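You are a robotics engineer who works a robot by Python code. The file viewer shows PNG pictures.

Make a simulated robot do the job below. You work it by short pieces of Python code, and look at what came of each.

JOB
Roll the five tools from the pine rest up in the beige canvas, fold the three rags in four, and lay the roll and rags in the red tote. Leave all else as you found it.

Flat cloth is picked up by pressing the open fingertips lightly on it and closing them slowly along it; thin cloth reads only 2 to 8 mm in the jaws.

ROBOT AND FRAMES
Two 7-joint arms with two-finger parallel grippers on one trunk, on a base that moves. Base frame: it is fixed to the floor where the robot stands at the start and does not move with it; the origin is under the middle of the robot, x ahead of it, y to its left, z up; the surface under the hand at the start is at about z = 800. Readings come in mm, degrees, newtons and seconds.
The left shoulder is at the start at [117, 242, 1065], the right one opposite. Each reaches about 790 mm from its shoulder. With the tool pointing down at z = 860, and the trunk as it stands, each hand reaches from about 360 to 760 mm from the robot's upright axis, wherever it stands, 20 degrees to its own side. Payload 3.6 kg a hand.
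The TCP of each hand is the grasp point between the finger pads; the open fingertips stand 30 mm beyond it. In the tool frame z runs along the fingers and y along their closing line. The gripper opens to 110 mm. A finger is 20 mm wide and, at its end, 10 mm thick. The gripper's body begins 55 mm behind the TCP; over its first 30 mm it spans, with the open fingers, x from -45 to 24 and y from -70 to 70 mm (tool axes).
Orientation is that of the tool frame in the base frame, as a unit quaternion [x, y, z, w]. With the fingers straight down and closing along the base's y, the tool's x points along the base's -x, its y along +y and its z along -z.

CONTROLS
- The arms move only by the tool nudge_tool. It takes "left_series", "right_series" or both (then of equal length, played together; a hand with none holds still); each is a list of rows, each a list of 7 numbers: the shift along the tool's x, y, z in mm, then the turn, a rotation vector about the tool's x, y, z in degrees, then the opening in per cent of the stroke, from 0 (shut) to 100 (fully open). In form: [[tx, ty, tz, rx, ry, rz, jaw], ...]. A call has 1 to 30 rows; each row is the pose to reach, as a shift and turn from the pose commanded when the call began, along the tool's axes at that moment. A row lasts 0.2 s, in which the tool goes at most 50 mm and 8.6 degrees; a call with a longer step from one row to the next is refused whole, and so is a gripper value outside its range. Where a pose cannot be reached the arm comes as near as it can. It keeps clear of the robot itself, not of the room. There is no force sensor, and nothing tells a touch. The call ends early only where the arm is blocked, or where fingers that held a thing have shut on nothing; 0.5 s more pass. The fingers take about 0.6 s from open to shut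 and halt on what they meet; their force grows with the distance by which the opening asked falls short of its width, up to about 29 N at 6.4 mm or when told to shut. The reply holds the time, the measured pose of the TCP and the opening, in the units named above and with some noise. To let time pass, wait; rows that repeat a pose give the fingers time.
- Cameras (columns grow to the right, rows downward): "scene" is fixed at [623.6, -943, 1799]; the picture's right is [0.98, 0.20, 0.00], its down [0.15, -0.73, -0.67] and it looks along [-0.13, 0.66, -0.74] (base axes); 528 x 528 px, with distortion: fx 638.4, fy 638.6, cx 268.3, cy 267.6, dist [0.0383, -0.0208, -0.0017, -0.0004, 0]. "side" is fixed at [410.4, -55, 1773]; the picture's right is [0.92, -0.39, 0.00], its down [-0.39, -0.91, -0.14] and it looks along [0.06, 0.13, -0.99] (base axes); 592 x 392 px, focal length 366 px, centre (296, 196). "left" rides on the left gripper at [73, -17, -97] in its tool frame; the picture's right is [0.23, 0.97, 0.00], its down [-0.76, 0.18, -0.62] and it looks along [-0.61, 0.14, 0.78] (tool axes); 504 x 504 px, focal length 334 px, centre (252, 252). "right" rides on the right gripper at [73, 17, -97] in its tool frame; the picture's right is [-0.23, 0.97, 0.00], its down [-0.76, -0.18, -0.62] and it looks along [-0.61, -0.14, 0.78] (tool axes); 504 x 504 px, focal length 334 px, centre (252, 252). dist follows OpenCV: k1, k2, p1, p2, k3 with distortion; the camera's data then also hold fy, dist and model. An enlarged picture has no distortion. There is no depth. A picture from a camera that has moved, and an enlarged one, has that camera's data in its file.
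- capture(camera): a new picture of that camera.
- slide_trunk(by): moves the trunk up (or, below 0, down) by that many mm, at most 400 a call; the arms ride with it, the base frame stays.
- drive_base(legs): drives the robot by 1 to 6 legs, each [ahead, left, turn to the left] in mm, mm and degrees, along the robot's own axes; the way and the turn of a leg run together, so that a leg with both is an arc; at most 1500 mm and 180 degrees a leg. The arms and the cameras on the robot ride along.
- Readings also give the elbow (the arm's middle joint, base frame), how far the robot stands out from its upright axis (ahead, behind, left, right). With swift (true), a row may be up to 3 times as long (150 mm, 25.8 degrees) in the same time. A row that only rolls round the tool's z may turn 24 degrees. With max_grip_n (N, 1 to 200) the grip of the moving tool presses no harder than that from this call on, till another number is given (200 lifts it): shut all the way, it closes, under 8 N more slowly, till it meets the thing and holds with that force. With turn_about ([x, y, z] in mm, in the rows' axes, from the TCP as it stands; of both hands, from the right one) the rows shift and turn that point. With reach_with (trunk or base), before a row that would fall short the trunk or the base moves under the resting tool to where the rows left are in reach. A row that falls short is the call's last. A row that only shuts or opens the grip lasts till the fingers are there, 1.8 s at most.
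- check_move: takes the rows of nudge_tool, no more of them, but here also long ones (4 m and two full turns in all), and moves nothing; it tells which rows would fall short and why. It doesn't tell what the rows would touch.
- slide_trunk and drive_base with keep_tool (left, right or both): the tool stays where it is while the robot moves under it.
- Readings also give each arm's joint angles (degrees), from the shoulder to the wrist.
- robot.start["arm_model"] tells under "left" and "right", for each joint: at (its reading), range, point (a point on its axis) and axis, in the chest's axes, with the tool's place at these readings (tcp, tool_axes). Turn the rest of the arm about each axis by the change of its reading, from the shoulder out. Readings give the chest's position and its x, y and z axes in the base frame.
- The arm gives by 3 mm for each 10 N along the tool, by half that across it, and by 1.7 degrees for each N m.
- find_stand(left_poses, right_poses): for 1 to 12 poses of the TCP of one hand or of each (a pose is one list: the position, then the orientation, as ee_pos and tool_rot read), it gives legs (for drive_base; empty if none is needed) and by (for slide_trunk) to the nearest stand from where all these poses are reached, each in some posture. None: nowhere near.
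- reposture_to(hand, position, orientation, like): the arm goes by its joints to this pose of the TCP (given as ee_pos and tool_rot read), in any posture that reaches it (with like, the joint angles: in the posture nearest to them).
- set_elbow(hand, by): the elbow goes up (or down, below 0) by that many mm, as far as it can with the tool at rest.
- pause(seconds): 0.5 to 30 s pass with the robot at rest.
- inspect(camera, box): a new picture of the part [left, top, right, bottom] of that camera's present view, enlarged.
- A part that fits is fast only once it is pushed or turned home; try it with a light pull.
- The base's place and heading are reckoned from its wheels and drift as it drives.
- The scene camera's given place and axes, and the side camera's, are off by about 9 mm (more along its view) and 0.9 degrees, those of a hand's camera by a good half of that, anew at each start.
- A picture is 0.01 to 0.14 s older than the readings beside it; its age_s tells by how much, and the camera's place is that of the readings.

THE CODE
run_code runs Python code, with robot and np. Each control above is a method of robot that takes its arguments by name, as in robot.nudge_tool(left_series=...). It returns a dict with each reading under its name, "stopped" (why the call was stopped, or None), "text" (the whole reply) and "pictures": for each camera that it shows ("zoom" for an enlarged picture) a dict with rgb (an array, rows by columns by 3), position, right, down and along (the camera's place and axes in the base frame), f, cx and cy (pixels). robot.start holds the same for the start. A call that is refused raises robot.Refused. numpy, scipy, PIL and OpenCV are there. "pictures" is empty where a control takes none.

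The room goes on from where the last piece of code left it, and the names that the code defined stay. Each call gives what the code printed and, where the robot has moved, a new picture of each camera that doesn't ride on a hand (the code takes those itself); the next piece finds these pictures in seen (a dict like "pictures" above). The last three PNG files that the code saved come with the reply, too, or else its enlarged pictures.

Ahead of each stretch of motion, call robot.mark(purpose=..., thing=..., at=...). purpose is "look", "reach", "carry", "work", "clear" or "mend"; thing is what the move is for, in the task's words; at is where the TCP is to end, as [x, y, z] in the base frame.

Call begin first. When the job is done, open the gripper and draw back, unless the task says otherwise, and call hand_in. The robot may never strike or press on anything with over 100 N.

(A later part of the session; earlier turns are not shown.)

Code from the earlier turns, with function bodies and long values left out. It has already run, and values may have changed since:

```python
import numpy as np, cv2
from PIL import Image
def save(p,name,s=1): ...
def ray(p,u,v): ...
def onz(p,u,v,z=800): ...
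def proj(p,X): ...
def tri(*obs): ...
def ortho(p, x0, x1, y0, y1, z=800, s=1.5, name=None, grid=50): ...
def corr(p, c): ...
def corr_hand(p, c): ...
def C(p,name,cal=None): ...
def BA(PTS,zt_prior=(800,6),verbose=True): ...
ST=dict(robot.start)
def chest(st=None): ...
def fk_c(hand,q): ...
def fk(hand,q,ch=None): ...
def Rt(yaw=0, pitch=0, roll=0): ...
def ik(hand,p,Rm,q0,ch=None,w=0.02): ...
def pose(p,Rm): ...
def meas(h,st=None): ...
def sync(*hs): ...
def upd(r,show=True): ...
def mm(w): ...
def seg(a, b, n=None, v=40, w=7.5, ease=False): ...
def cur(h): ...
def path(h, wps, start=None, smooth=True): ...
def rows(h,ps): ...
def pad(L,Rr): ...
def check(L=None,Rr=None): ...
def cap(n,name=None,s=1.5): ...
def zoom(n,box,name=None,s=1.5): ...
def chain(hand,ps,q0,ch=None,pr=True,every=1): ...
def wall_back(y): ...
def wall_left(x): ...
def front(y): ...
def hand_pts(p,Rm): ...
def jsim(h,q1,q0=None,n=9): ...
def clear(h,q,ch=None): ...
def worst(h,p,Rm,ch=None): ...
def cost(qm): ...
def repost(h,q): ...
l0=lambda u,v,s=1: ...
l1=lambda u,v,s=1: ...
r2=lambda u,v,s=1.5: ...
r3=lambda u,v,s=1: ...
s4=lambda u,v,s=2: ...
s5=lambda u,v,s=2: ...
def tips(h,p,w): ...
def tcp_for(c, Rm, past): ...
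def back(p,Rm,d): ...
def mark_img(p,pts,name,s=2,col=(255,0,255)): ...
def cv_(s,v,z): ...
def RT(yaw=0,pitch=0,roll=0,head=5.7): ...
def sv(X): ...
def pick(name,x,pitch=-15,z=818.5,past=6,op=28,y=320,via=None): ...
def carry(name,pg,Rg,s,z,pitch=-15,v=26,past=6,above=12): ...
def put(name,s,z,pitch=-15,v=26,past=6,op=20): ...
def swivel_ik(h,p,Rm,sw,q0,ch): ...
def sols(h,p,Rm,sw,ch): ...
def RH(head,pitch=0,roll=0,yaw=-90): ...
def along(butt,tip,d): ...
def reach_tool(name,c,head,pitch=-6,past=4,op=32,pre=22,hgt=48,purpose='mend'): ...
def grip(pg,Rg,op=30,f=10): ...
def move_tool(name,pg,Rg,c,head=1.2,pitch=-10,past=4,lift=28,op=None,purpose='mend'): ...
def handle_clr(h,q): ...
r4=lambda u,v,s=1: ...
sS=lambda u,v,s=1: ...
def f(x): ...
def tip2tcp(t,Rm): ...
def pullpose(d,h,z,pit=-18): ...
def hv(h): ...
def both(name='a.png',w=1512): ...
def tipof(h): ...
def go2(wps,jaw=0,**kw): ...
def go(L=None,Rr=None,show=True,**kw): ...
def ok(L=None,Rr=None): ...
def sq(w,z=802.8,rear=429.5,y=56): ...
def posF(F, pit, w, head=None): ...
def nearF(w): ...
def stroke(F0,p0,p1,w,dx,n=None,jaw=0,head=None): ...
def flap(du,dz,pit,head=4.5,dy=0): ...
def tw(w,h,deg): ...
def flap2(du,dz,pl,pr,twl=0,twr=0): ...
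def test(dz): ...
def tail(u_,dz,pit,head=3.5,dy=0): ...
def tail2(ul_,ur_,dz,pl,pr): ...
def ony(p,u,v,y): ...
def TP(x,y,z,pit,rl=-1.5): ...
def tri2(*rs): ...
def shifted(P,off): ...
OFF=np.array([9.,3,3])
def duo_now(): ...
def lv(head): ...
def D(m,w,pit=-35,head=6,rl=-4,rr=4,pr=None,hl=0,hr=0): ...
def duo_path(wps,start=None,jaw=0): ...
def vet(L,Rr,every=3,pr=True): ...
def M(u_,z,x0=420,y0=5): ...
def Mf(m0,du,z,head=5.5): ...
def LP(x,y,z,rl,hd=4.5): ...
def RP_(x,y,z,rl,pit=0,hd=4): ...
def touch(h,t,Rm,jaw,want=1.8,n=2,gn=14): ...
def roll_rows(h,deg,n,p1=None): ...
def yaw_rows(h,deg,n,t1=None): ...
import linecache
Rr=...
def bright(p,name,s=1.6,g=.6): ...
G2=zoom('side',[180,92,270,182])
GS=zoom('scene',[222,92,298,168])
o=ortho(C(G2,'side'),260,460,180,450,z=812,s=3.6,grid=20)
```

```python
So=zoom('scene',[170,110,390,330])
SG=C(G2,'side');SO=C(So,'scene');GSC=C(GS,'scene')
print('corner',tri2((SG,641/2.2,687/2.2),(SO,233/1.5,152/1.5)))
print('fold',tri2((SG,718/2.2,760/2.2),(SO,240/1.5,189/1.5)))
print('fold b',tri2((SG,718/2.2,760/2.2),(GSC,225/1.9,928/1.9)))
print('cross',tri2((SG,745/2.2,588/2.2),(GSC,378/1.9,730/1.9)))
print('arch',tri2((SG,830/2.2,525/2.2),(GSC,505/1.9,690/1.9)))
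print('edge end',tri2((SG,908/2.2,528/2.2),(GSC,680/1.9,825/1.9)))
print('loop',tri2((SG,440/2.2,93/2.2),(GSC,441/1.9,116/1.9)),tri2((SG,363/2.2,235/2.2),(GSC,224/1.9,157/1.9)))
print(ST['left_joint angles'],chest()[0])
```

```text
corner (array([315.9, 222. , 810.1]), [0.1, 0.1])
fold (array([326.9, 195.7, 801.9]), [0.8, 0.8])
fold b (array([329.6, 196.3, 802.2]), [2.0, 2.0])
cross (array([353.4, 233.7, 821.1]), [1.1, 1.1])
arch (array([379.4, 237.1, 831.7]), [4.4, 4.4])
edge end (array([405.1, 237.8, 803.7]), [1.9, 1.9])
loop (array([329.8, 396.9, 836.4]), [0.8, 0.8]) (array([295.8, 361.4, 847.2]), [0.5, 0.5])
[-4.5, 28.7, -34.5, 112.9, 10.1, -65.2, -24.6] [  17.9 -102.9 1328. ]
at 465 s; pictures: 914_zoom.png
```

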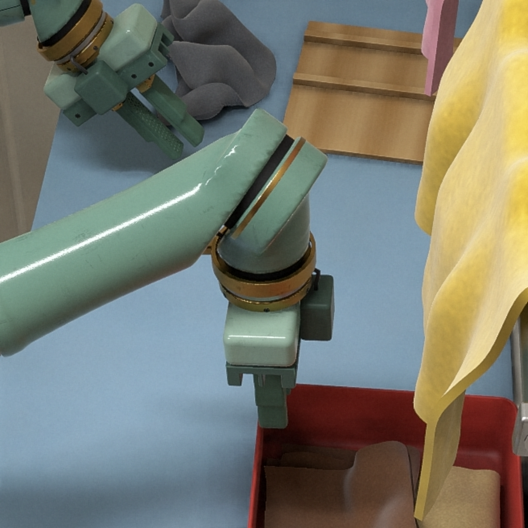

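```python
K=np.array([316,222,0.]); e1=hv(18); e2=-lv(18)
RG=RH(18,2.5,0,-90); print(RG.apply([0,0,1]),RG.apply([0,1,0]))
tG=K+9*e2+10.5*e1+[0,0,799]; print(tG)
L=path('left',[(tip2tcp([352,165,875],RH(12,-20,-2,-90)),RH(12,-20,-2,-90),30,4),(tip2tcp(tG+[0,0,55],RG),RG,31,4)])
Rr=path('right',[(tip2tcp([470,-215,935],RH(8,-6,14,25)),RH(8,-6,14,25),24,4),(tip2tcp([430,-190,960],RH(10,-8,30,50)),RH(10,-8,30,50),26,4)])
vet(L,Rr,every=2)
q0=chain('left',L,ST['left_joint angles'],pr=False)[-1]
RHg=RH(2,-45,0,-90)
LL=path('left',[(tip2tcp(tG,RG),RG,31,3),(tip2tcp(tG+[10,-5,90],RH(14,-10,0,-90)),RH(14,-10,0,-90),0,3),(tip2tcp([385,165,1030],RH(8,-32,0,-90)),RH(8,-32,0,-90),0,5),((425,70,1195),RHg,0,7)],start=L[-1])
q=chain('left',LL,q0,every=2); print(min(handle_clr('left',x) for x in q))
```

```text
[-0. -0. -1.] [ 1.   0.3 -0. ]
[328.8 216.7 799. ]
[353, 128, 880] e0.0 [-3, 29, -32, 115, 19, -74, -24] elb [-8, 275, 1046] wr [240, 127, 1032]
[346, 152, 895] e0.0 [-1, 29, -27, 117, 38, -93, -21] elb [7, 279, 1047] wr [264, 146, 1067]
[339, 177, 898] e0.0 [3, 29, -22, 115, 54, -109, -17] elb [26, 282, 1048] wr [292, 172, 1082]
[333, 204, 889] e0.0 [8, 29, -20, 107, 69, -120, -13] elb [47, 288, 1054] wr [322, 203, 1078]
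[330, 217, 884] e0.0 [10, 30, -20, 103, 76, -125, -11] elb [58, 292, 1058] wr [338, 220, 1074]
handle 59 max|q6| 125 max q4 117
[505, -217, 942] e0.0 [33, 11, -27, 84, 68, -126, 65] elb [243, -370, 1073] wr [490, -230, 1131]
[480, -221, 957] e0.0 [28, 15, -24, 94, 76, -126, 53] elb [224, -396, 1064] wr [465, -257, 1143]
[458, -218, 969] e0.0 [24, 18, -22, 101, 83, -123, 40] elb [204, -414, 1058] wr [443, -279, 1149]
[438, -210, 980] e0.0 [20, 19, -18, 106, 87, -119, 26] elb [185, -423, 1051] wr [425, -295, 1150]
[428, -205, 986] e0.0 [18, 19, -17, 108, 90, -118, 19] elb [177, -425, 1048] wr [419, -303, 1149]
right max|q6| 126 max q4 108
check: every row is in reach
[330, 217, 866] e0.0 [10, 29, -20, 100, 72, -120, -14] elb [57, 288, 1055] wr [338, 220, 1055]
[330, 217, 839] e0.0 [9, 28, -21, 95, 67, -113, -20] elb [56, 281, 1051] wr [338, 219, 1028]
[332, 213, 889] e0.0 [6, 31, -20, 109, 66, -116, -16] elb [39, 295, 1057] wr [314, 208, 1078]
[341, 201, 946] e0.0 [6, 33, -19, 121, 66, -120, -12] elb [37, 303, 1061] wr [295, 191, 1130]
[355, 182, 1001] e0.0 [8, 32, -20, 129, 64, -125, -8] elb [50, 300, 1061] wr [281, 169, 1175]
[369, 162, 1054] e0.0 [13, 30, -22, 136, 63, -130, -5] elb [72, 291, 1060] wr [270, 148, 1215]
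[385, 136, 1095] e0.0 [20, 24, -24, 137, 68, -141, 1] elb [111, 267, 1058] wr [275, 125, 1250]
[401, 110, 1135] e0.0 [27, 18, -26, 137, 74, -152, 7] elb [150, 238, 1063] wr [281, 101, 1282]
[417, 83, 1175] e0.0 [35, 14, -29, 135, 81, -162, 16] elb [189, 218, 1081] wr [287, 77, 1314]
[425, 70, 1195] e0.0 [42, 16, -34, 134, 86, -162, 23] elb [213, 231, 1105] wr [291, 65, 1329]
48.213294600378504
at 465 s; pictures: scene, side
```

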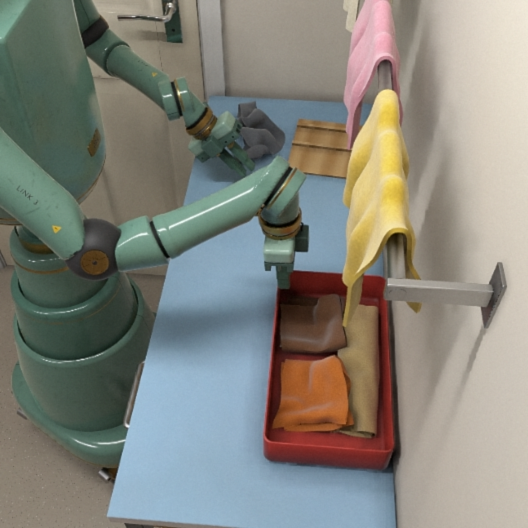

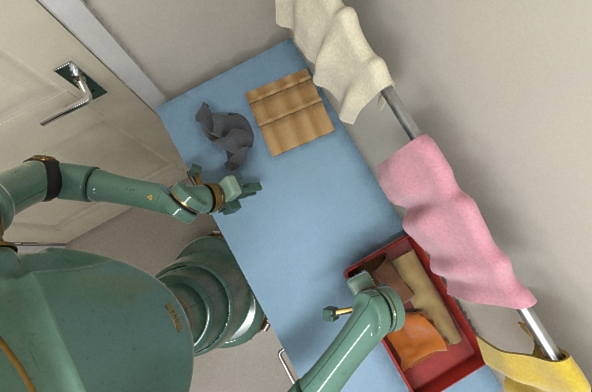

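```python
RGa=RH(17,-6,0,-90)
L=path('left',[(tip2tcp([350,168,866],RH(12,-24,-2,-90)),RH(12,-24,-2,-90),30,4),(tip2tcp(tG+[-2,0,40],RGa),RGa,31,4)])
vet(L,Rr,every=4)
robot.mark(purpose='reach',thing='gray rag',at=[329,217,829])
go(L,Rr,max_grip_n=14)
a=cap('left'); bright(a,'a.png',2,.7); A=C(a,'left')
o=ortho(A,280,400,170,280,z=806,s=7,grid=10); Image.fromarray((255*(o/255.)**.6).astype(np.uint8)).save('b.png')
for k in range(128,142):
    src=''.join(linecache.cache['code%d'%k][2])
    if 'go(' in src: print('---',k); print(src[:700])
```

```text
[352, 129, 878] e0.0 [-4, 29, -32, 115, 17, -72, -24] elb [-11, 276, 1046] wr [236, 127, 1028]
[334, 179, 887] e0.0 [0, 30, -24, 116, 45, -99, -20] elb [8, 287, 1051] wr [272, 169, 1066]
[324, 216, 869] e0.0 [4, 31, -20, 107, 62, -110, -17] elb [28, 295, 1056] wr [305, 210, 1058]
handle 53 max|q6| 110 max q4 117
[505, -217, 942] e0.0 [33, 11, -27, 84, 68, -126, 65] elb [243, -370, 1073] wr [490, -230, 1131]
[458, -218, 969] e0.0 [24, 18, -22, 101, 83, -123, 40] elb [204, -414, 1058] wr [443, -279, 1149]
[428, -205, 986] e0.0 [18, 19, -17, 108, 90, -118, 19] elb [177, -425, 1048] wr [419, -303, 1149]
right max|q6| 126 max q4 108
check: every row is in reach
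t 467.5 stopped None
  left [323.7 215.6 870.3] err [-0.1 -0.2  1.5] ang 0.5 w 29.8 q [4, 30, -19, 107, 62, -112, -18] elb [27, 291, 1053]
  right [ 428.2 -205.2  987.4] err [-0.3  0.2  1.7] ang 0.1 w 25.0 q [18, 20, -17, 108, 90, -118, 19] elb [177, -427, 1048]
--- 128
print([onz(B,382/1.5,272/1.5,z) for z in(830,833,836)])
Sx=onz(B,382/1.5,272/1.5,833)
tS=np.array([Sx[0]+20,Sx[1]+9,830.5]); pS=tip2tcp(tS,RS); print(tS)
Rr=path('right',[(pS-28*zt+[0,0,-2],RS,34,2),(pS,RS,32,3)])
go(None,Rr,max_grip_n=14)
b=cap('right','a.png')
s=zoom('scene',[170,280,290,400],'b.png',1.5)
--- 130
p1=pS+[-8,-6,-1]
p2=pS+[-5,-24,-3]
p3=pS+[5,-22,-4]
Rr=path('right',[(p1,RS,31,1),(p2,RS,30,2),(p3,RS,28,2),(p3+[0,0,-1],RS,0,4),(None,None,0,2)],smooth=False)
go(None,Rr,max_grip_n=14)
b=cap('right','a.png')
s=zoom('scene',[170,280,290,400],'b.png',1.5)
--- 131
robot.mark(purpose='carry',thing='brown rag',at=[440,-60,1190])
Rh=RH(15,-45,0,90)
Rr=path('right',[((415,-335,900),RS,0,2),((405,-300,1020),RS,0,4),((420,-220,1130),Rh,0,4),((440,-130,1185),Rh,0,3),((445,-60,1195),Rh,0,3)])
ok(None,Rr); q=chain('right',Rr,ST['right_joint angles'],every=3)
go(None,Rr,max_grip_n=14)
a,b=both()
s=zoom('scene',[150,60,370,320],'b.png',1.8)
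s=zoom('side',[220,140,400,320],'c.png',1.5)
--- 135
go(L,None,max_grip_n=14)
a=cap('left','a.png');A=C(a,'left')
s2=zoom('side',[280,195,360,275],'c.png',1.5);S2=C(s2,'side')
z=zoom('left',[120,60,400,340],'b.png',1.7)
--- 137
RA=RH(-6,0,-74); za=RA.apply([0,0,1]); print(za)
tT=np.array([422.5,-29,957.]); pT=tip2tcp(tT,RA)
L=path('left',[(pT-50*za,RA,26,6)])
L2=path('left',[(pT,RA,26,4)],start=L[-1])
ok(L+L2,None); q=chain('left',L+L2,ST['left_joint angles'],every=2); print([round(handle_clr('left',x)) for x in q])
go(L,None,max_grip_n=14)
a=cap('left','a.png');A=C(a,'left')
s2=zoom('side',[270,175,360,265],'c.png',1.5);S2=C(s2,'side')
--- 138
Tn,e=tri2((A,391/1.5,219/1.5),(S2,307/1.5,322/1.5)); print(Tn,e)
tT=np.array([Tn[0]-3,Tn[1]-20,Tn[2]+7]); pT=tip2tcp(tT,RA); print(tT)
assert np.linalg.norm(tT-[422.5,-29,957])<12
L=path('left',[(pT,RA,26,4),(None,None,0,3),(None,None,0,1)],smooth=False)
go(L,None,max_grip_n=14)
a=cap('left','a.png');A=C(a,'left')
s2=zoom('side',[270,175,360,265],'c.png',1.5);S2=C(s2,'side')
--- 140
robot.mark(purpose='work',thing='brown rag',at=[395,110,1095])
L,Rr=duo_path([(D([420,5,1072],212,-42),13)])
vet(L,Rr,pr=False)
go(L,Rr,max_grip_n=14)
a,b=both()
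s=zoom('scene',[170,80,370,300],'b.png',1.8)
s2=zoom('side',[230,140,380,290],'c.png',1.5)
at 467 s; pictures: scene, side, a.png, b.png
```

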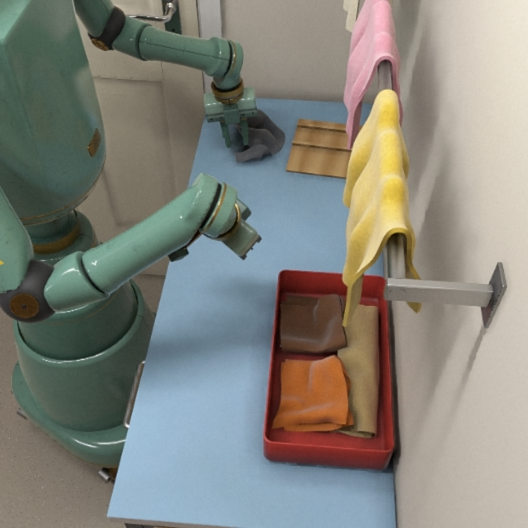

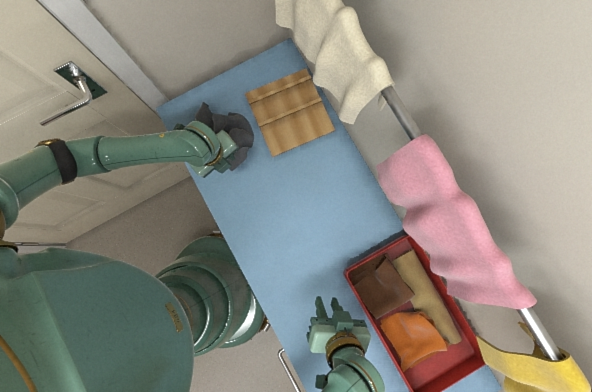

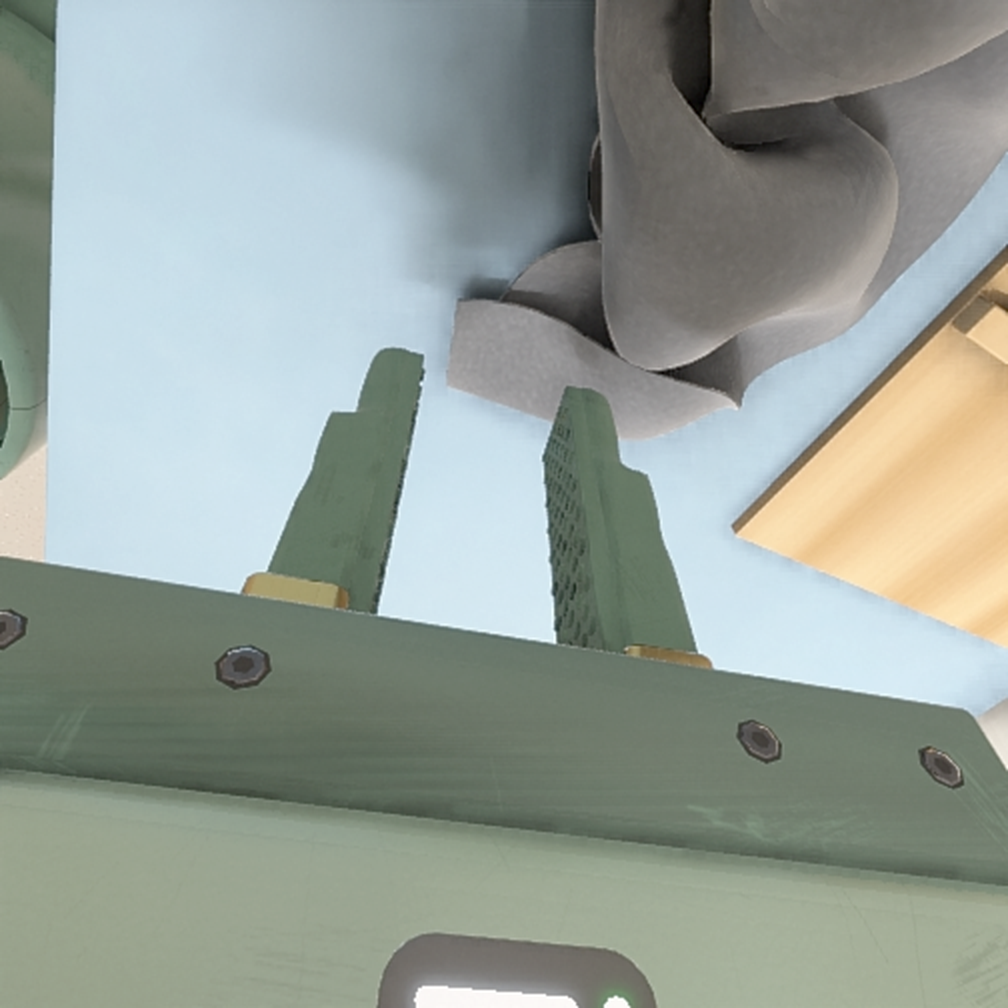

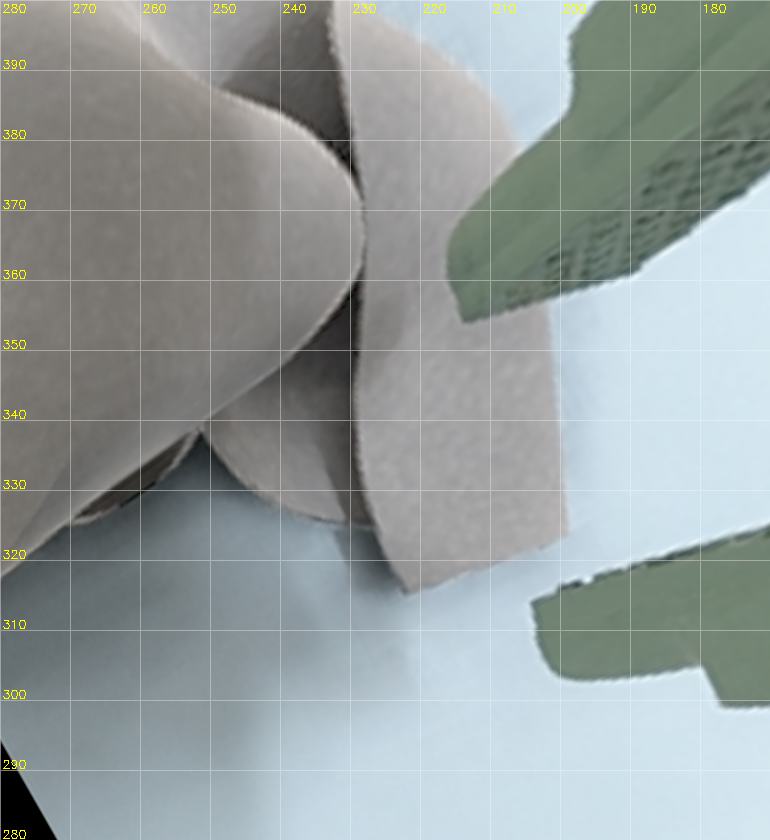

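```python
RG=RH(17,-2.5,0,-90); print(RG.apply([0,1,0]))
tG=np.array([327.5,217,799.5])
ez=touch('left',tG,RG,31,n=2)
tG[2]+=min(0.5,max(-2.5,ez-2.0)); print(tG)
L=path('left',[(tip2tcp(tG-4*e1,RG),RG,0,8),(None,None,0,2)],smooth=False)
go(L,None,max_grip_n=14)
a0=cap('left')
L=path('left',[(tip2tcp(tG-2*e1+[0,0,30],RGa),RGa,0,3)],smooth=False)
robot.mark(purpose='carry',thing='gray rag',at=[324,216,860])
go(L,None,max_grip_n=14)
a=cap('left')
Image.fromarray((255*(np.hstack([a0['rgb'],a['rgb']])/255.)**.7).astype(np.uint8)).resize((1512,756),Image.LANCZOS).save('a.png')
GS=zoom('scene',[212,112,282,182]); bright(GS,'b.png',1.7)
```

```text
[1.  0.3 0. ]
ez 1.03
[327.5 217.  798.5]
t 471.5 stopped None
  left [322.  215.6 830.5] err [-0.4  0.2  2. ] ang 0.3 w 1.9 q [5, 29, -21, 98, 60, -106, -23] elb [34, 283, 1049]
  right [ 428.2 -205.3  987.3] err [-0.3  0.1  1.6] ang 0.1 w 25.0 q [18, 20, -17, 108, 90, -118, 19] elb [178, -427, 1048]
t 472.5 stopped None
  left [322.5 215.2 859.7] err [-0.1 -0.3  1.3] ang 0.4 w 1.9 q [3, 30, -20, 106, 60, -109, -19] elb [27, 291, 1053]
  right [ 428.2 -205.2  987.3] err [-0.3  0.2  1.6] ang 0.1 w 25.0 q [18, 20, -17, 108, 90, -118, 19] elb [178, -427, 1049]
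at 473 s; pictures: scene, side, a.png, b.png
```

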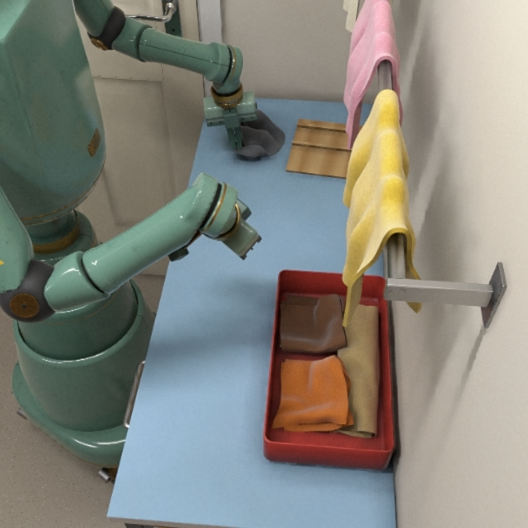

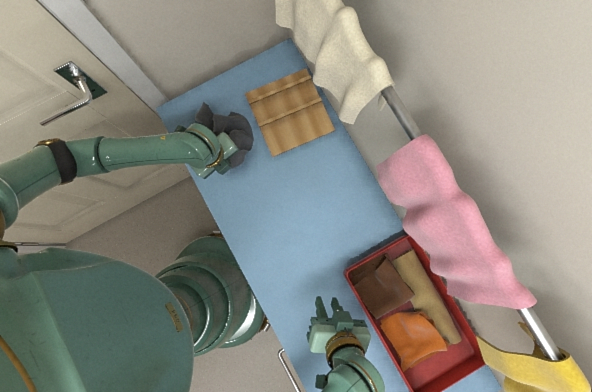

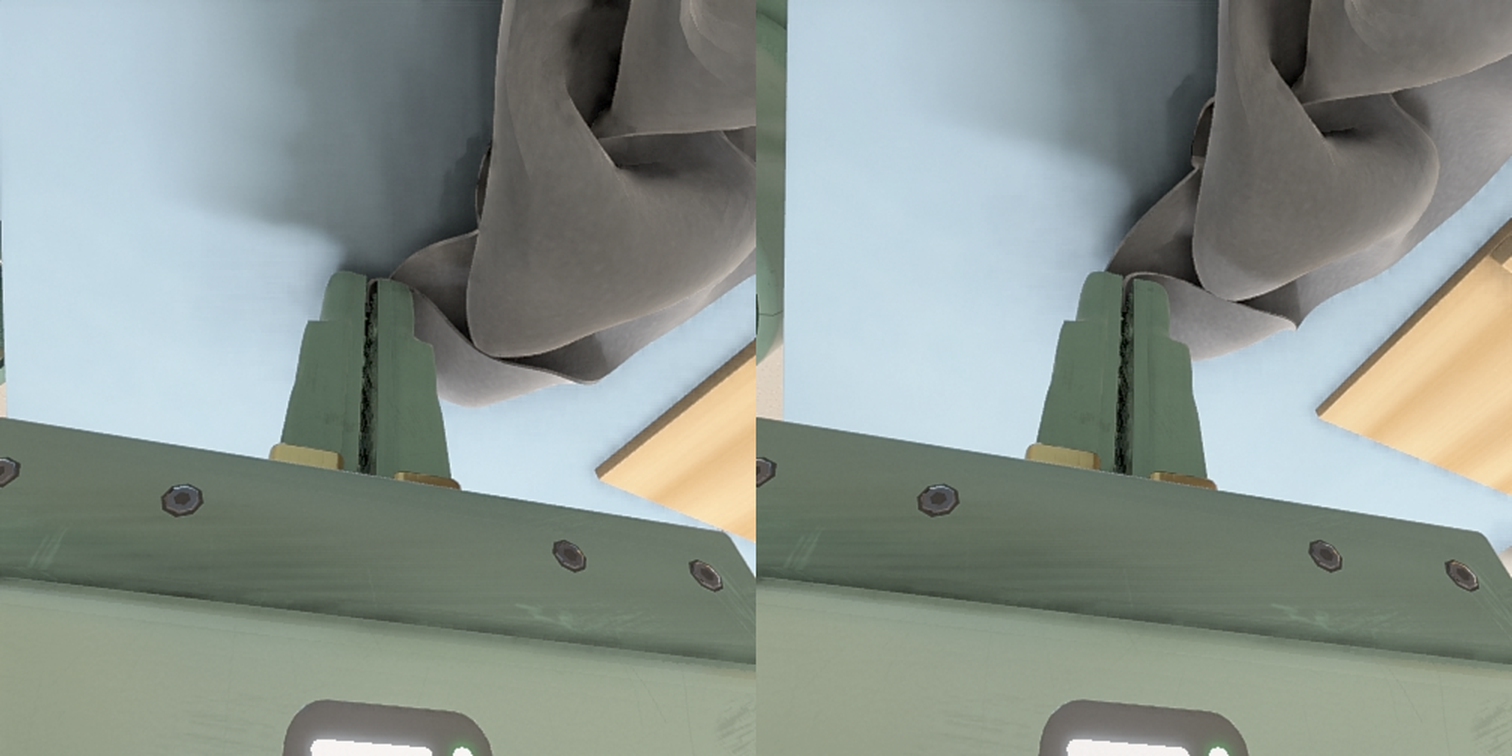

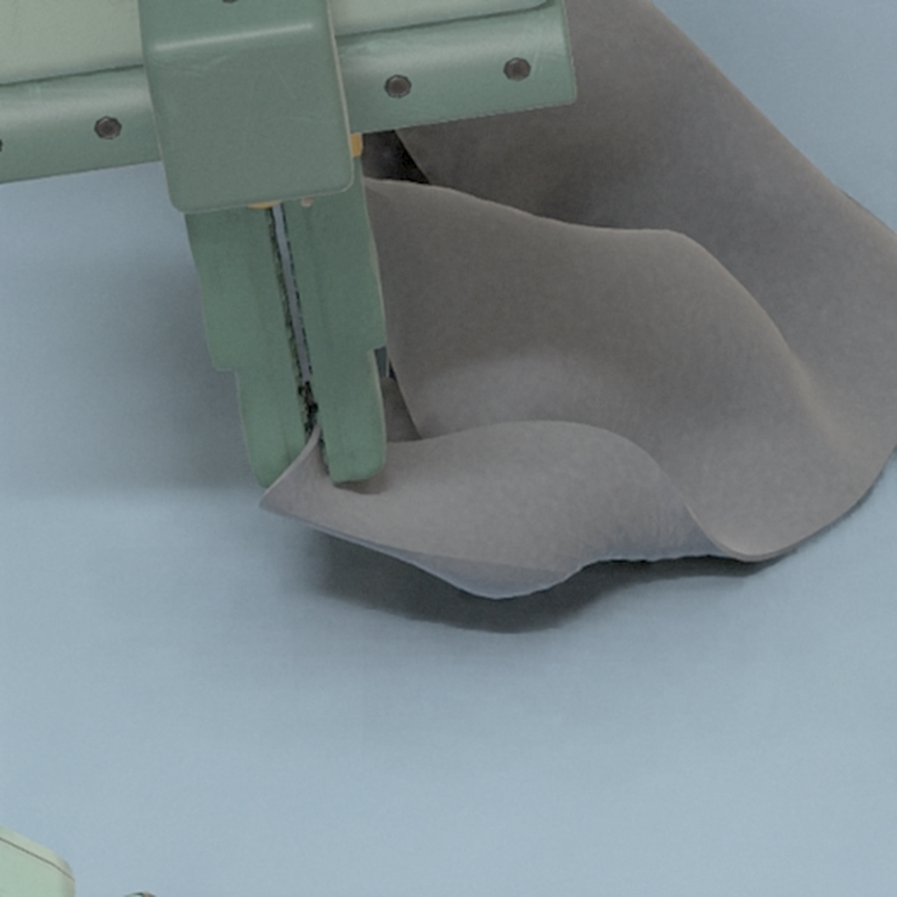

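```python
for pit,hd,P in[(-45,2,(435,60,1180)),(-58,2,(440,60,1178)),(-58,-12,(440,60,1178)),(-50,-15,(440,50,1180))]:
    RHg=RH(hd,pit,0,-90)
    LL=path('left',[(tip2tcp([350,205,930],RH(12,-22,0,-90)),RH(12,-22,0,-90),0,3),(tip2tcp([395,170,1050],RH(hd/2+4,pit+8,0,-90)),RH(hd/2+4,pit+8,0,-90),0,4),(P,RHg,0,5)])
    q=chain('left',LL,ST['left_joint angles'],pr=False); print(pit,hd,min(handle_clr('left',x) for x in q).round(),np.round(q[-1]),max(abs(x[5]) for x in q).round(),max(x[3] for x in q).round())
```

```text
-45 2 43.0 [  34.    6.  -29.  131.   67. -155.    3.] 155.0 138.0
-58 2 39.0 [  27.    9.  -32.  135.   36. -124.  -18.] 124.0 142.0
-58 -12 31.0 [  29.   20.  -30.  136.   49. -111.  -27.] 112.0 141.0
-50 -15 36.0 [  35.   18.  -30.  133.   64. -124.  -20.] 124.0 139.0
at 473 s; pictures: none, as the robot has not moved
```

```python
RHg=RH(2,-55,0,-90)
L=path('left',[(tip2tcp([358,200,925],RH(13,-20,0,-90)),RH(13,-20,0,-90),0,3),(tip2tcp([412,160,1050],RH(8,-42,0,-90)),RH(8,-42,0,-90),0,4),((425,100,1150),RH(4,-52,0,-90),0,3),((438,60,1182),RHg,0,3)])
RRw=RH(4,-12,48,90)
Rr=path('right',[((432,-150,1015),RRw,28,len(L))])
vet(L,Rr,every=3)
robot.mark(purpose='carry',thing='gray rag',at=[438,60,1182])
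go(L[:7],Rr[:7],max_grip_n=14)
assert ST['left_elbow'][1]<335 if 'left_elbow' in ST else True
go(L[7:],Rr[7:],max_grip_n=14)
robot.pause(seconds=2)
b=cap('right'); bright(b,'a.png',2,.7); S3=zoom('side',[240,130,370,260]); bright(S3,'b.png',2,.7); SC=zoom('scene',[180,30,380,230]); bright(SC,'c.png',1.7,.7)
```

```text
[331, 210, 890] e0.0 [3, 31, -20, 112, 59, -111, -17] elb [24, 295, 1055] wr [297, 200, 1077]
[359, 188, 983] e0.0 [6, 31, -20, 127, 56, -117, -13] elb [37, 297, 1057] wr [279, 172, 1155]
[392, 155, 1072] e0.0 [13, 28, -23, 136, 48, -118, -13] elb [72, 284, 1055] wr [266, 138, 1213]
[424, 101, 1147] e0.0 [25, 19, -29, 137, 46, -126, -12] elb [137, 240, 1057] wr [274, 91, 1264]
[438, 60, 1182] e0.0 [31, 11, -33, 135, 45, -132, -11] elb [174, 199, 1065] wr [282, 55, 1291]
handle 51 max|q6| 132 max q4 137
[429, -201, 988] e0.0 [18, 19, -16, 108, 89, -117, 15] elb [175, -423, 1046] wr [416, -302, 1149]
[430, -188, 995] e0.0 [16, 17, -15, 110, 87, -113, 5] elb [167, -414, 1041] wr [410, -299, 1148]
[430, -176, 1001] e0.0 [15, 15, -14, 110, 86, -110, -5] elb [161, -405, 1036] wr [405, -296, 1146]
[431, -163, 1008] e0.0 [14, 13, -13, 111, 85, -106, -15] elb [156, -397, 1033] wr [403, -294, 1143]
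[432, -150, 1015] e0.0 [14, 11, -12, 110, 86, -103, -25] elb [152, -388, 1030] wr [402, -291, 1139]
right max|q6| 117 max q4 111
check: every row is in reach
t 474.4 stopped None
  left [ 392.6  155.4 1072.4] err [ 0.5 -0.   0.9] ang 0.3 w 1.9 q [13, 28, -23, 136, 49, -119, -13] elb [73, 283, 1055]
  right [ 430.5 -175.8 1002.2] err [ 0.1 -0.3  0.7] ang 0.2 w 27.8 q [15, 15, -14, 111, 86, -110, -4] elb [162, -407, 1037]
t 476.1 stopped None
  left [ 438.7   60.3 1183.3] err [0.7 0.3 1.3] ang 0.1 w 1.9 q [31, 11, -33, 135, 45, -133, -10] elb [175, 199, 1066]
  right [ 431.4 -149.7 1015.8] err [-0.6  0.3  0.8] ang 0.3 w 27.8 q [14, 12, -12, 110, 86, -104, -24] elb [153, -389, 1031]
at 480 s; pictures: scene, side, a.png, b.png, c.png
```

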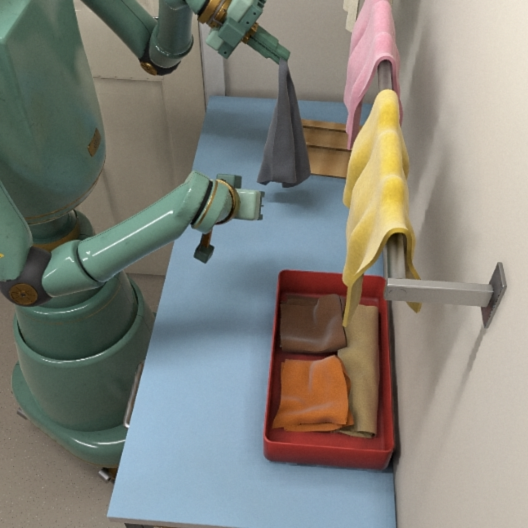

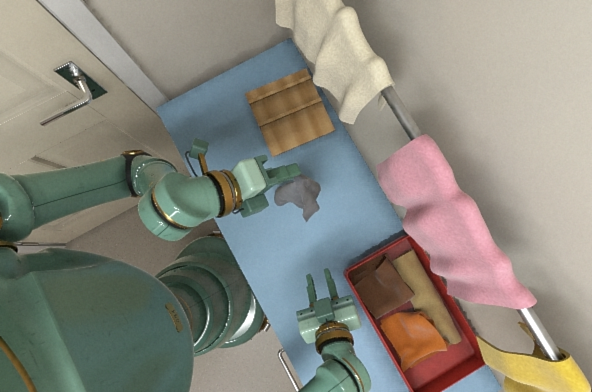

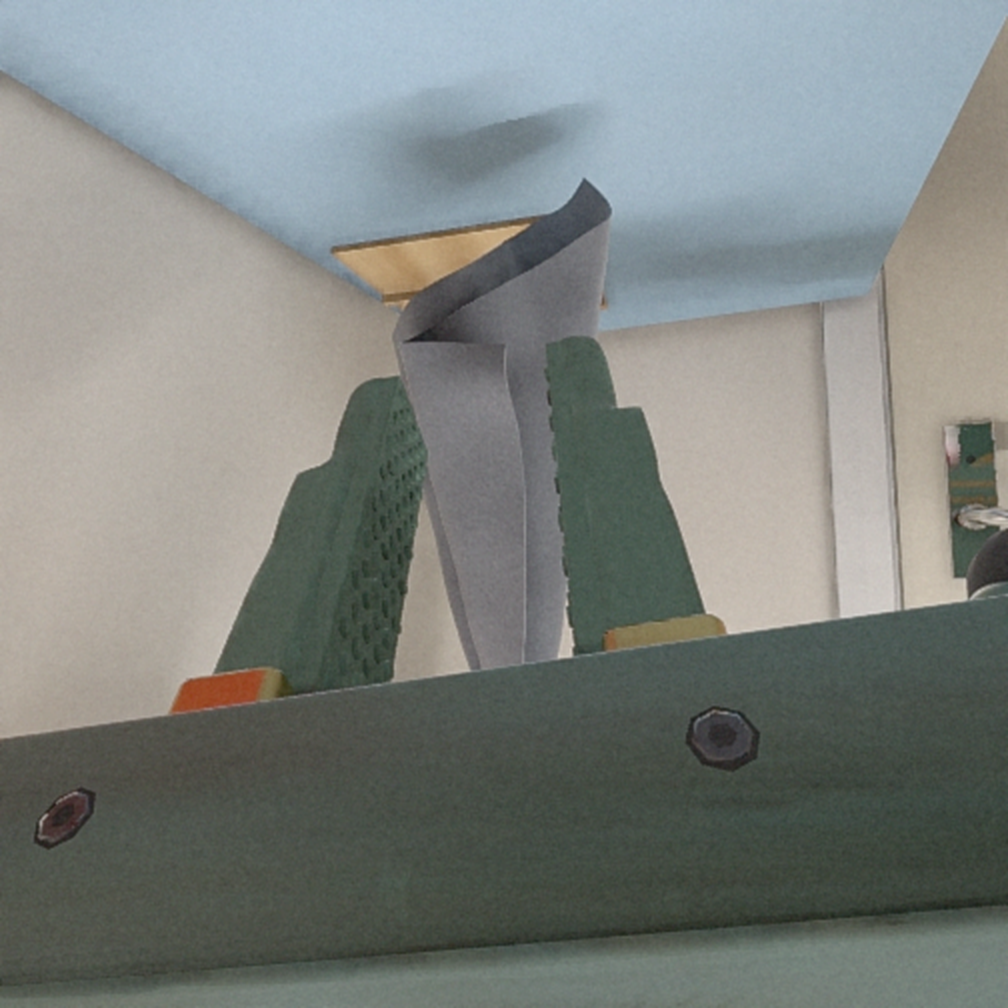

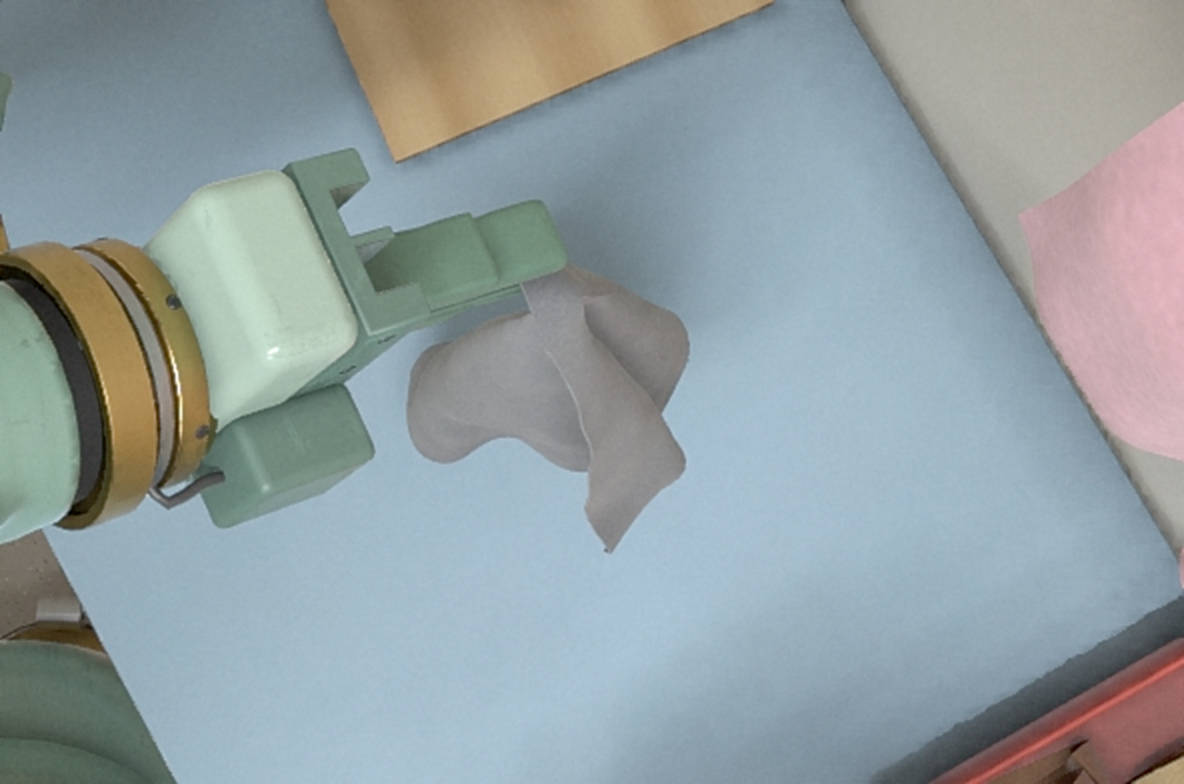

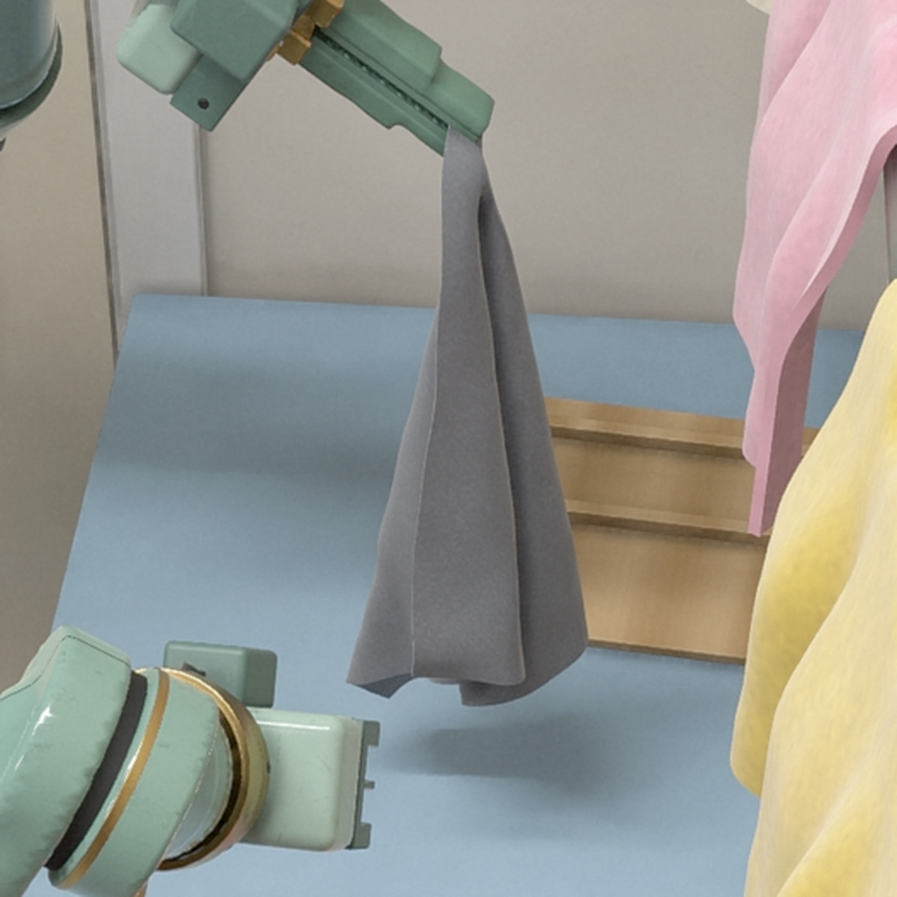

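```python
B=C(b,'right');S3c=C(S3,'side');SCc=C(SC,'scene')
T,e=tri2((S3c,608/2,552/2),(SCc,413/1.7,676/1.7)); print(T,e)
print(tri2((S3c,684/2,470/2),(SCc,523/1.7,681/1.7)), onz(S3c,645/2,508/2,T[2]-1))
print('right frame',tri2((shifted(S3c,OFF),608/2,552/2),(B,504/2,345/2)),tri2((shifted(S3c,OFF),684/2,470/2),(B,402/2,343/2)))
```

```text
[453.4 -19.4 954.6] [2.7, 2.7]
(array([496.2,  -0.5, 942.1]), [0.2, 0.2]) [475.5  -8.8 953.6]
right frame (array([461.5, -14.7, 952.4]), [3.8, 3.8]) (array([505.5,   2.6, 941.9]), [0.3, 0.3])
at 480 s; pictures: none, as the robot has not moved
```

```python
TR=np.array([461.5,-15,954.5])
for hd in(-40,-50):
    RRg=RH(hd,0,72,90); dz=RRg.apply([0,0,1]); a_=np.array([dz[0],dz[1],0]);a_/=np.linalg.norm(a_); print(dz)
    Rr=path('right',[(tip2tcp(TR+[0,0,24]-a_*48,RRg),RRg,28,8)])
    R2=path('right',[(tip2tcp(TR+[0,0,7]+a_*19,RRg),RRg,28,4)],start=Rr[-1])
    try: vet(None,Rr+R2,every=4)
    except Exception as e: print('X',e)
```

```text
[ 0.6  0.7 -0.3]
[430, -140, 1012] e0.0 [10, 8, -11, 111, 81, -99, -27] elb [134, -374, 1024] wr [389, -285, 1128]
[420, -102, 998] e0.0 [-2, -5, -8, 113, 64, -77, -35] elb [60, -311, 1015] wr [335, -251, 1081]
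[423, -61, 984] e0.0 [-8, -16, -9, 108, 54, -56, -46] elb [23, -254, 1029] wr [307, -199, 1042]
[455, -22, 971] e0.0 [-1, -19, -9, 96, 51, -51, -49] elb [59, -233, 1033] wr [339, -161, 1030]
right max|q6| 99 max q4 113
check: every row is in reach
[ 0.7  0.6 -0.3]
[428, -139, 1012] e0.0 [10, 8, -11, 112, 79, -98, -26] elb [130, -372, 1023] wr [384, -283, 1128]
[414, -96, 998] e0.0 [-6, -8, -10, 116, 54, -71, -34] elb [37, -294, 1019] wr [313, -235, 1081]
[416, -53, 984] e0.0 [-14, -21, -12, 109, 39, -44, -43] elb [-6, -230, 1042] wr [277, -170, 1042]
[454, -21, 971] e0.0 [-5, -21, -13, 97, 35, -38, -41] elb [40, -225, 1037] wr [316, -137, 1030]
right max|q6| 98 max q4 116
check: every row is in reach
at 480 s; pictures: scene, side
```

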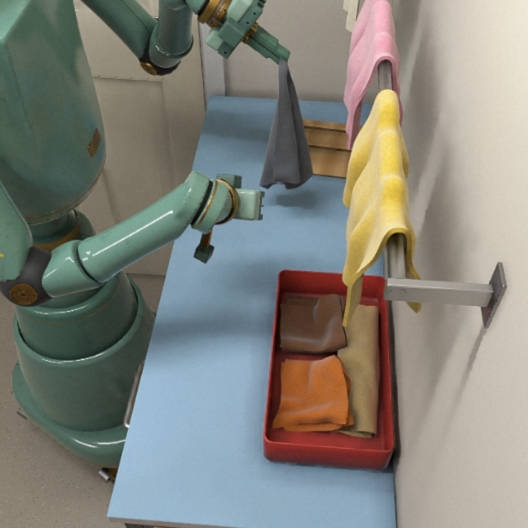

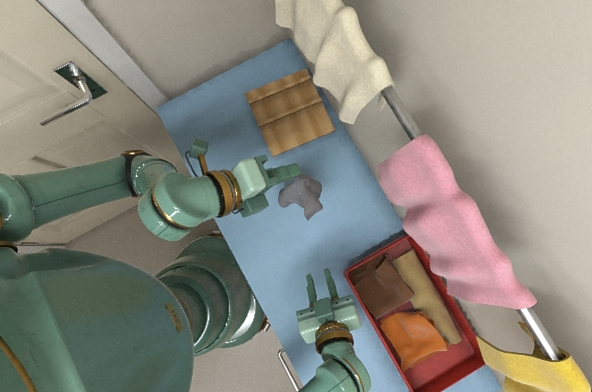

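```python
RRg=RH(-38,0,72,90); dz=RRg.apply([0,0,1]); a_=np.array([dz[0],dz[1],0]);a_/=np.linalg.norm(a_); b_=np.array([-a_[1],a_[0],0])
Rr=path('right',[(tip2tcp(TR+[3,0,24]-a_*48,RRg),RRg,30,8)])
ok(None,Rr)
robot.mark(purpose='reach',thing='gray rag',at=[455,-22,971])
go(None,Rr,max_grip_n=14)
robot.pause(seconds=1.5)
b=cap('right'); bright(b,'a.png',2,.7); S3=zoom('side',[260,160,350,250]); bright(S3,'b.png',2,.7); SC=zoom('scene',[220,130,330,240]); bright(SC,'c.png',1.5,.7)
```

```text
check: every row is in reach
t 482.5 stopped None
  left [ 438.2   60.3 1183.5] err [0.2 0.3 1.5] ang 0.3 w 1.9 q [31, 10, -33, 135, 46, -133, -10] elb [176, 198, 1065]
  right [416.7 -75.6 988.8] err [-0.7 -0.3  1. ] ang 0.1 w 30.7 q [-7, -3, -16, 111, 54, -51, -35] elb [36, -319, 1015]
at 484 s; pictures: scene, side, a.png, b.png, c.png
```

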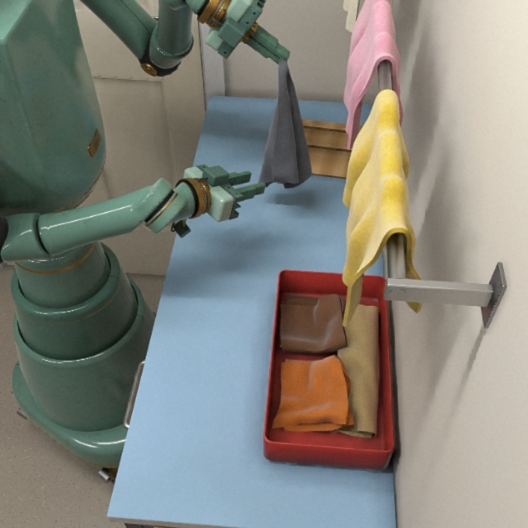

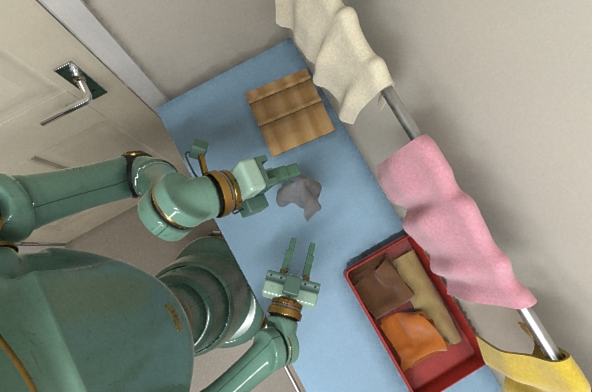

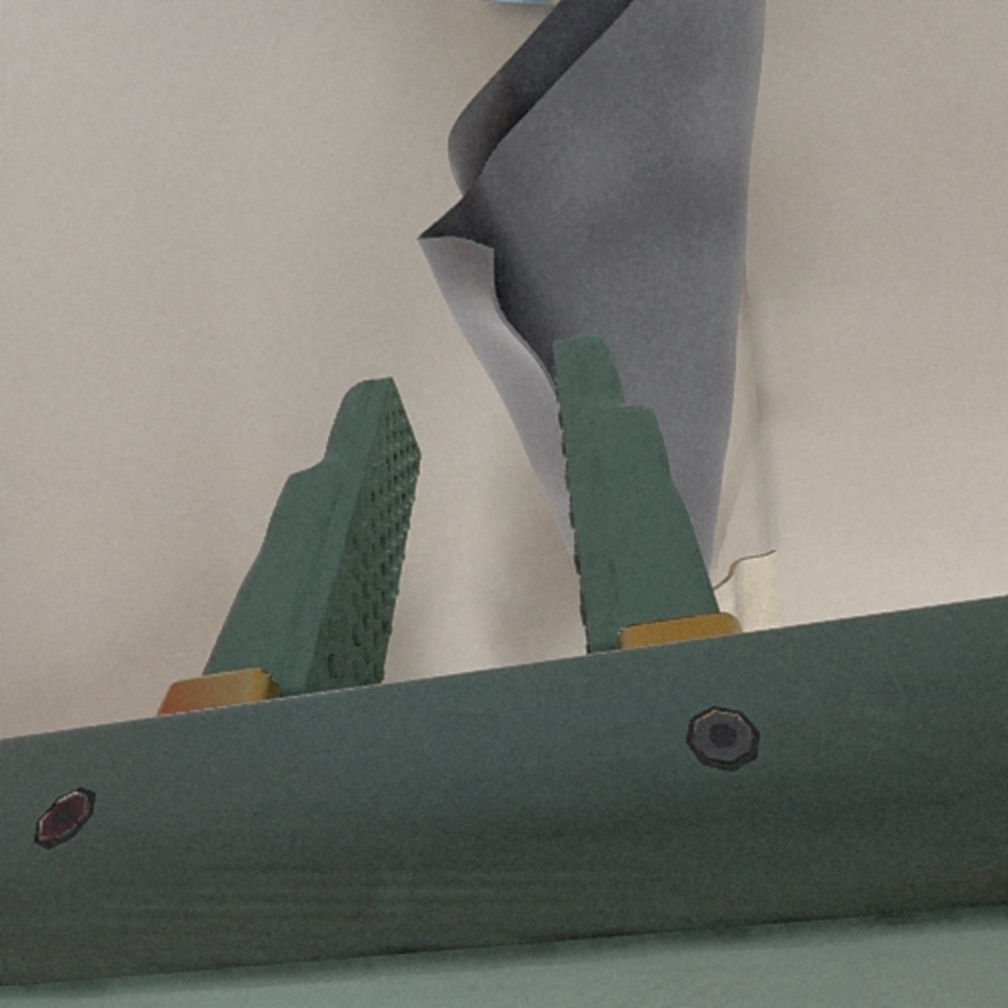

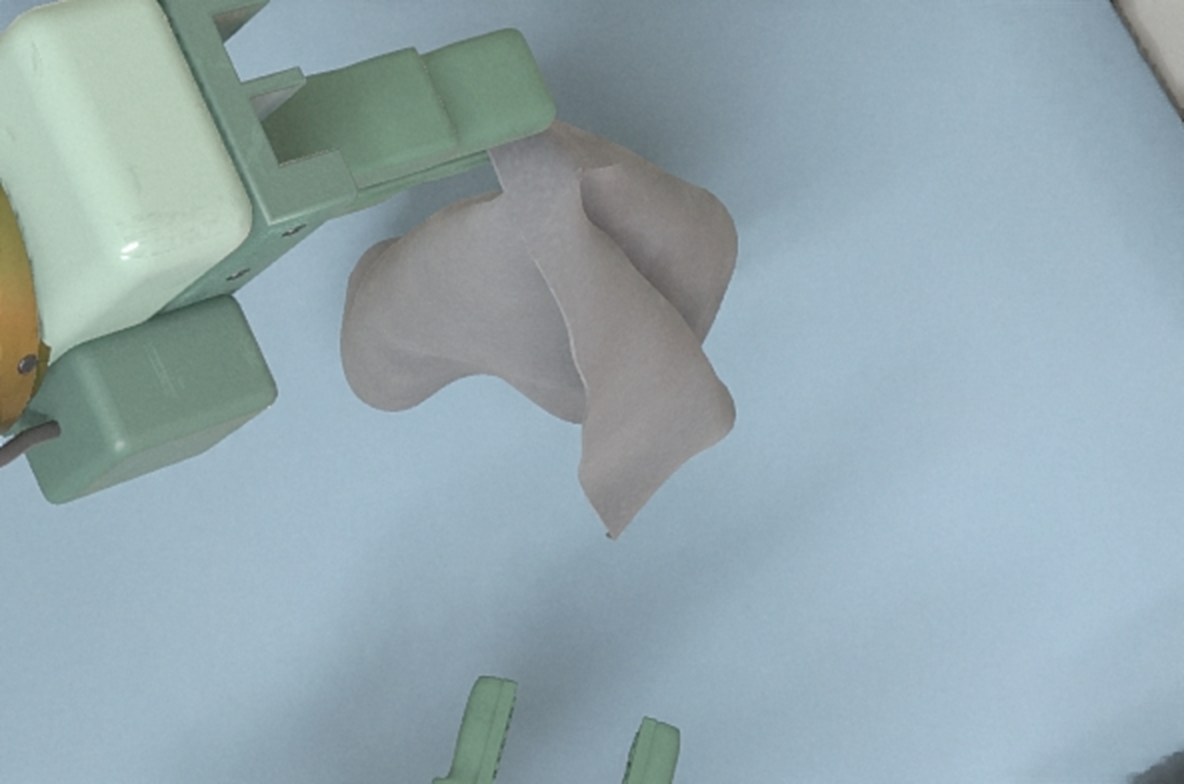

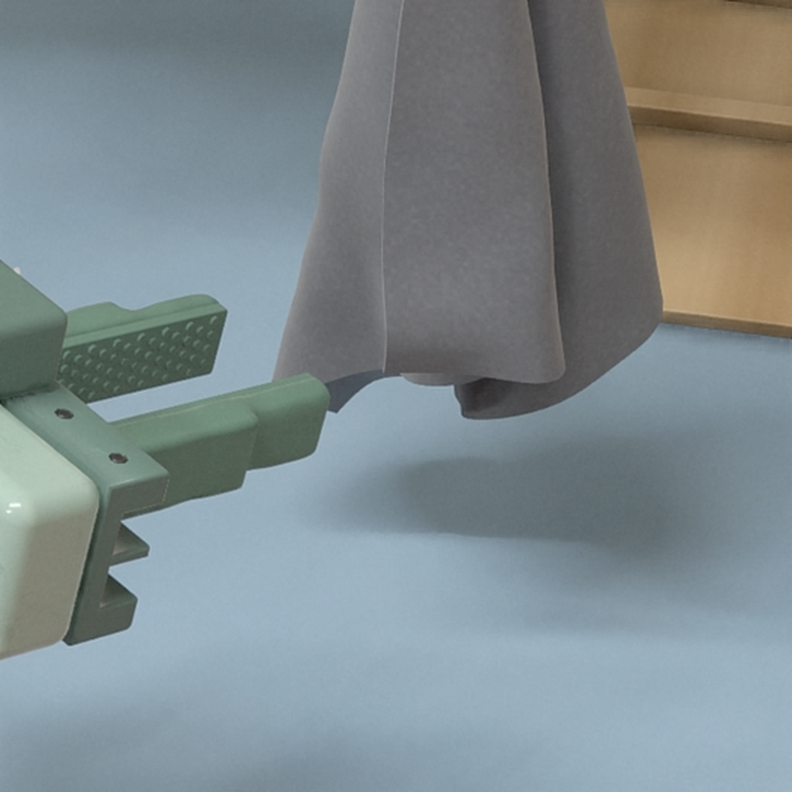

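```python
B=C(b,'right');S3c=C(S3,'side');SCc=C(SC,'scene')
tp=meas('right')[0]+30*meas('right')[1].apply([0,0,1])
seen_tip=(onz(S3c,517/2,684/2,tp[2]+9-3)+onz(S3c,643/2,718/2,tp[2]+9-3))/2
print('tip',tp,'seen',seen_tip, 'off',tp-seen_tip)
T,e=tri2((S3c,613/2,540/2),(SCc,385/1.5,372/1.5)); print(T,e)
TR,e=tri2((shifted(S3c,OFF),613/2,540/2),(B,493/2,248/2)); print(TR,e)
print(tri2((shifted(S3c,OFF),672/2,475/2),(B,455/2,237/2)))
```

```text
tip [434.3 -53.1 979.5] seen [430.  -54.6 985.5] off [ 4.3  1.5 -6. ]
[454.3 -19.6 953.7] [0.8, 0.8]
[462.5 -14.4 951. ] [2.6, 2.6]
(array([484.4,  -4.6, 945.3]), [2.1, 2.1])
at 484 s; pictures: none, as the robot has not moved
```

```python
TR=np.array([460,-16,952.])
tg=TR+a_*19-b_*5; tg[2]=957.5
mid=TR-a_*12-b_*3; mid[2]=965
Rr=path('right',[(tip2tcp(mid,RRg),RRg,30,3),(tip2tcp(tg,RRg),RRg,30,3)])
Rr+=[(Rr[-1][0],RRg,mm(15)),(Rr[-1][0],RRg,0)]
ok(None,Rr)
go(None,Rr,max_grip_n=14)
b=cap('right'); bright(b,'a.png',1.5,.7); S3=zoom('side',[260,160,350,250]); bright(S3,'b.png',1.7,.7); SC=zoom('scene',[220,130,330,240]); bright(SC,'c.png',1.5,.7)
```

```text
check: every row is in reach
t 487.0 stopped None
  left [ 438.4   60.1 1183.1] err [0.4 0.1 1.1] ang 0.3 w 1.9 q [31, 11, -33, 135, 45, -133, -10] elb [175, 199, 1066]
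  right [457.6 -26.4 967.8] err [-0.5  0.2  1. ] ang 0.3 w 1.9 q [4, -3, -23, 95, 49, -41, -33] elb [93, -308, 1017]
at 487 s; pictures: scene, side, a.png, b.png, c.png
```

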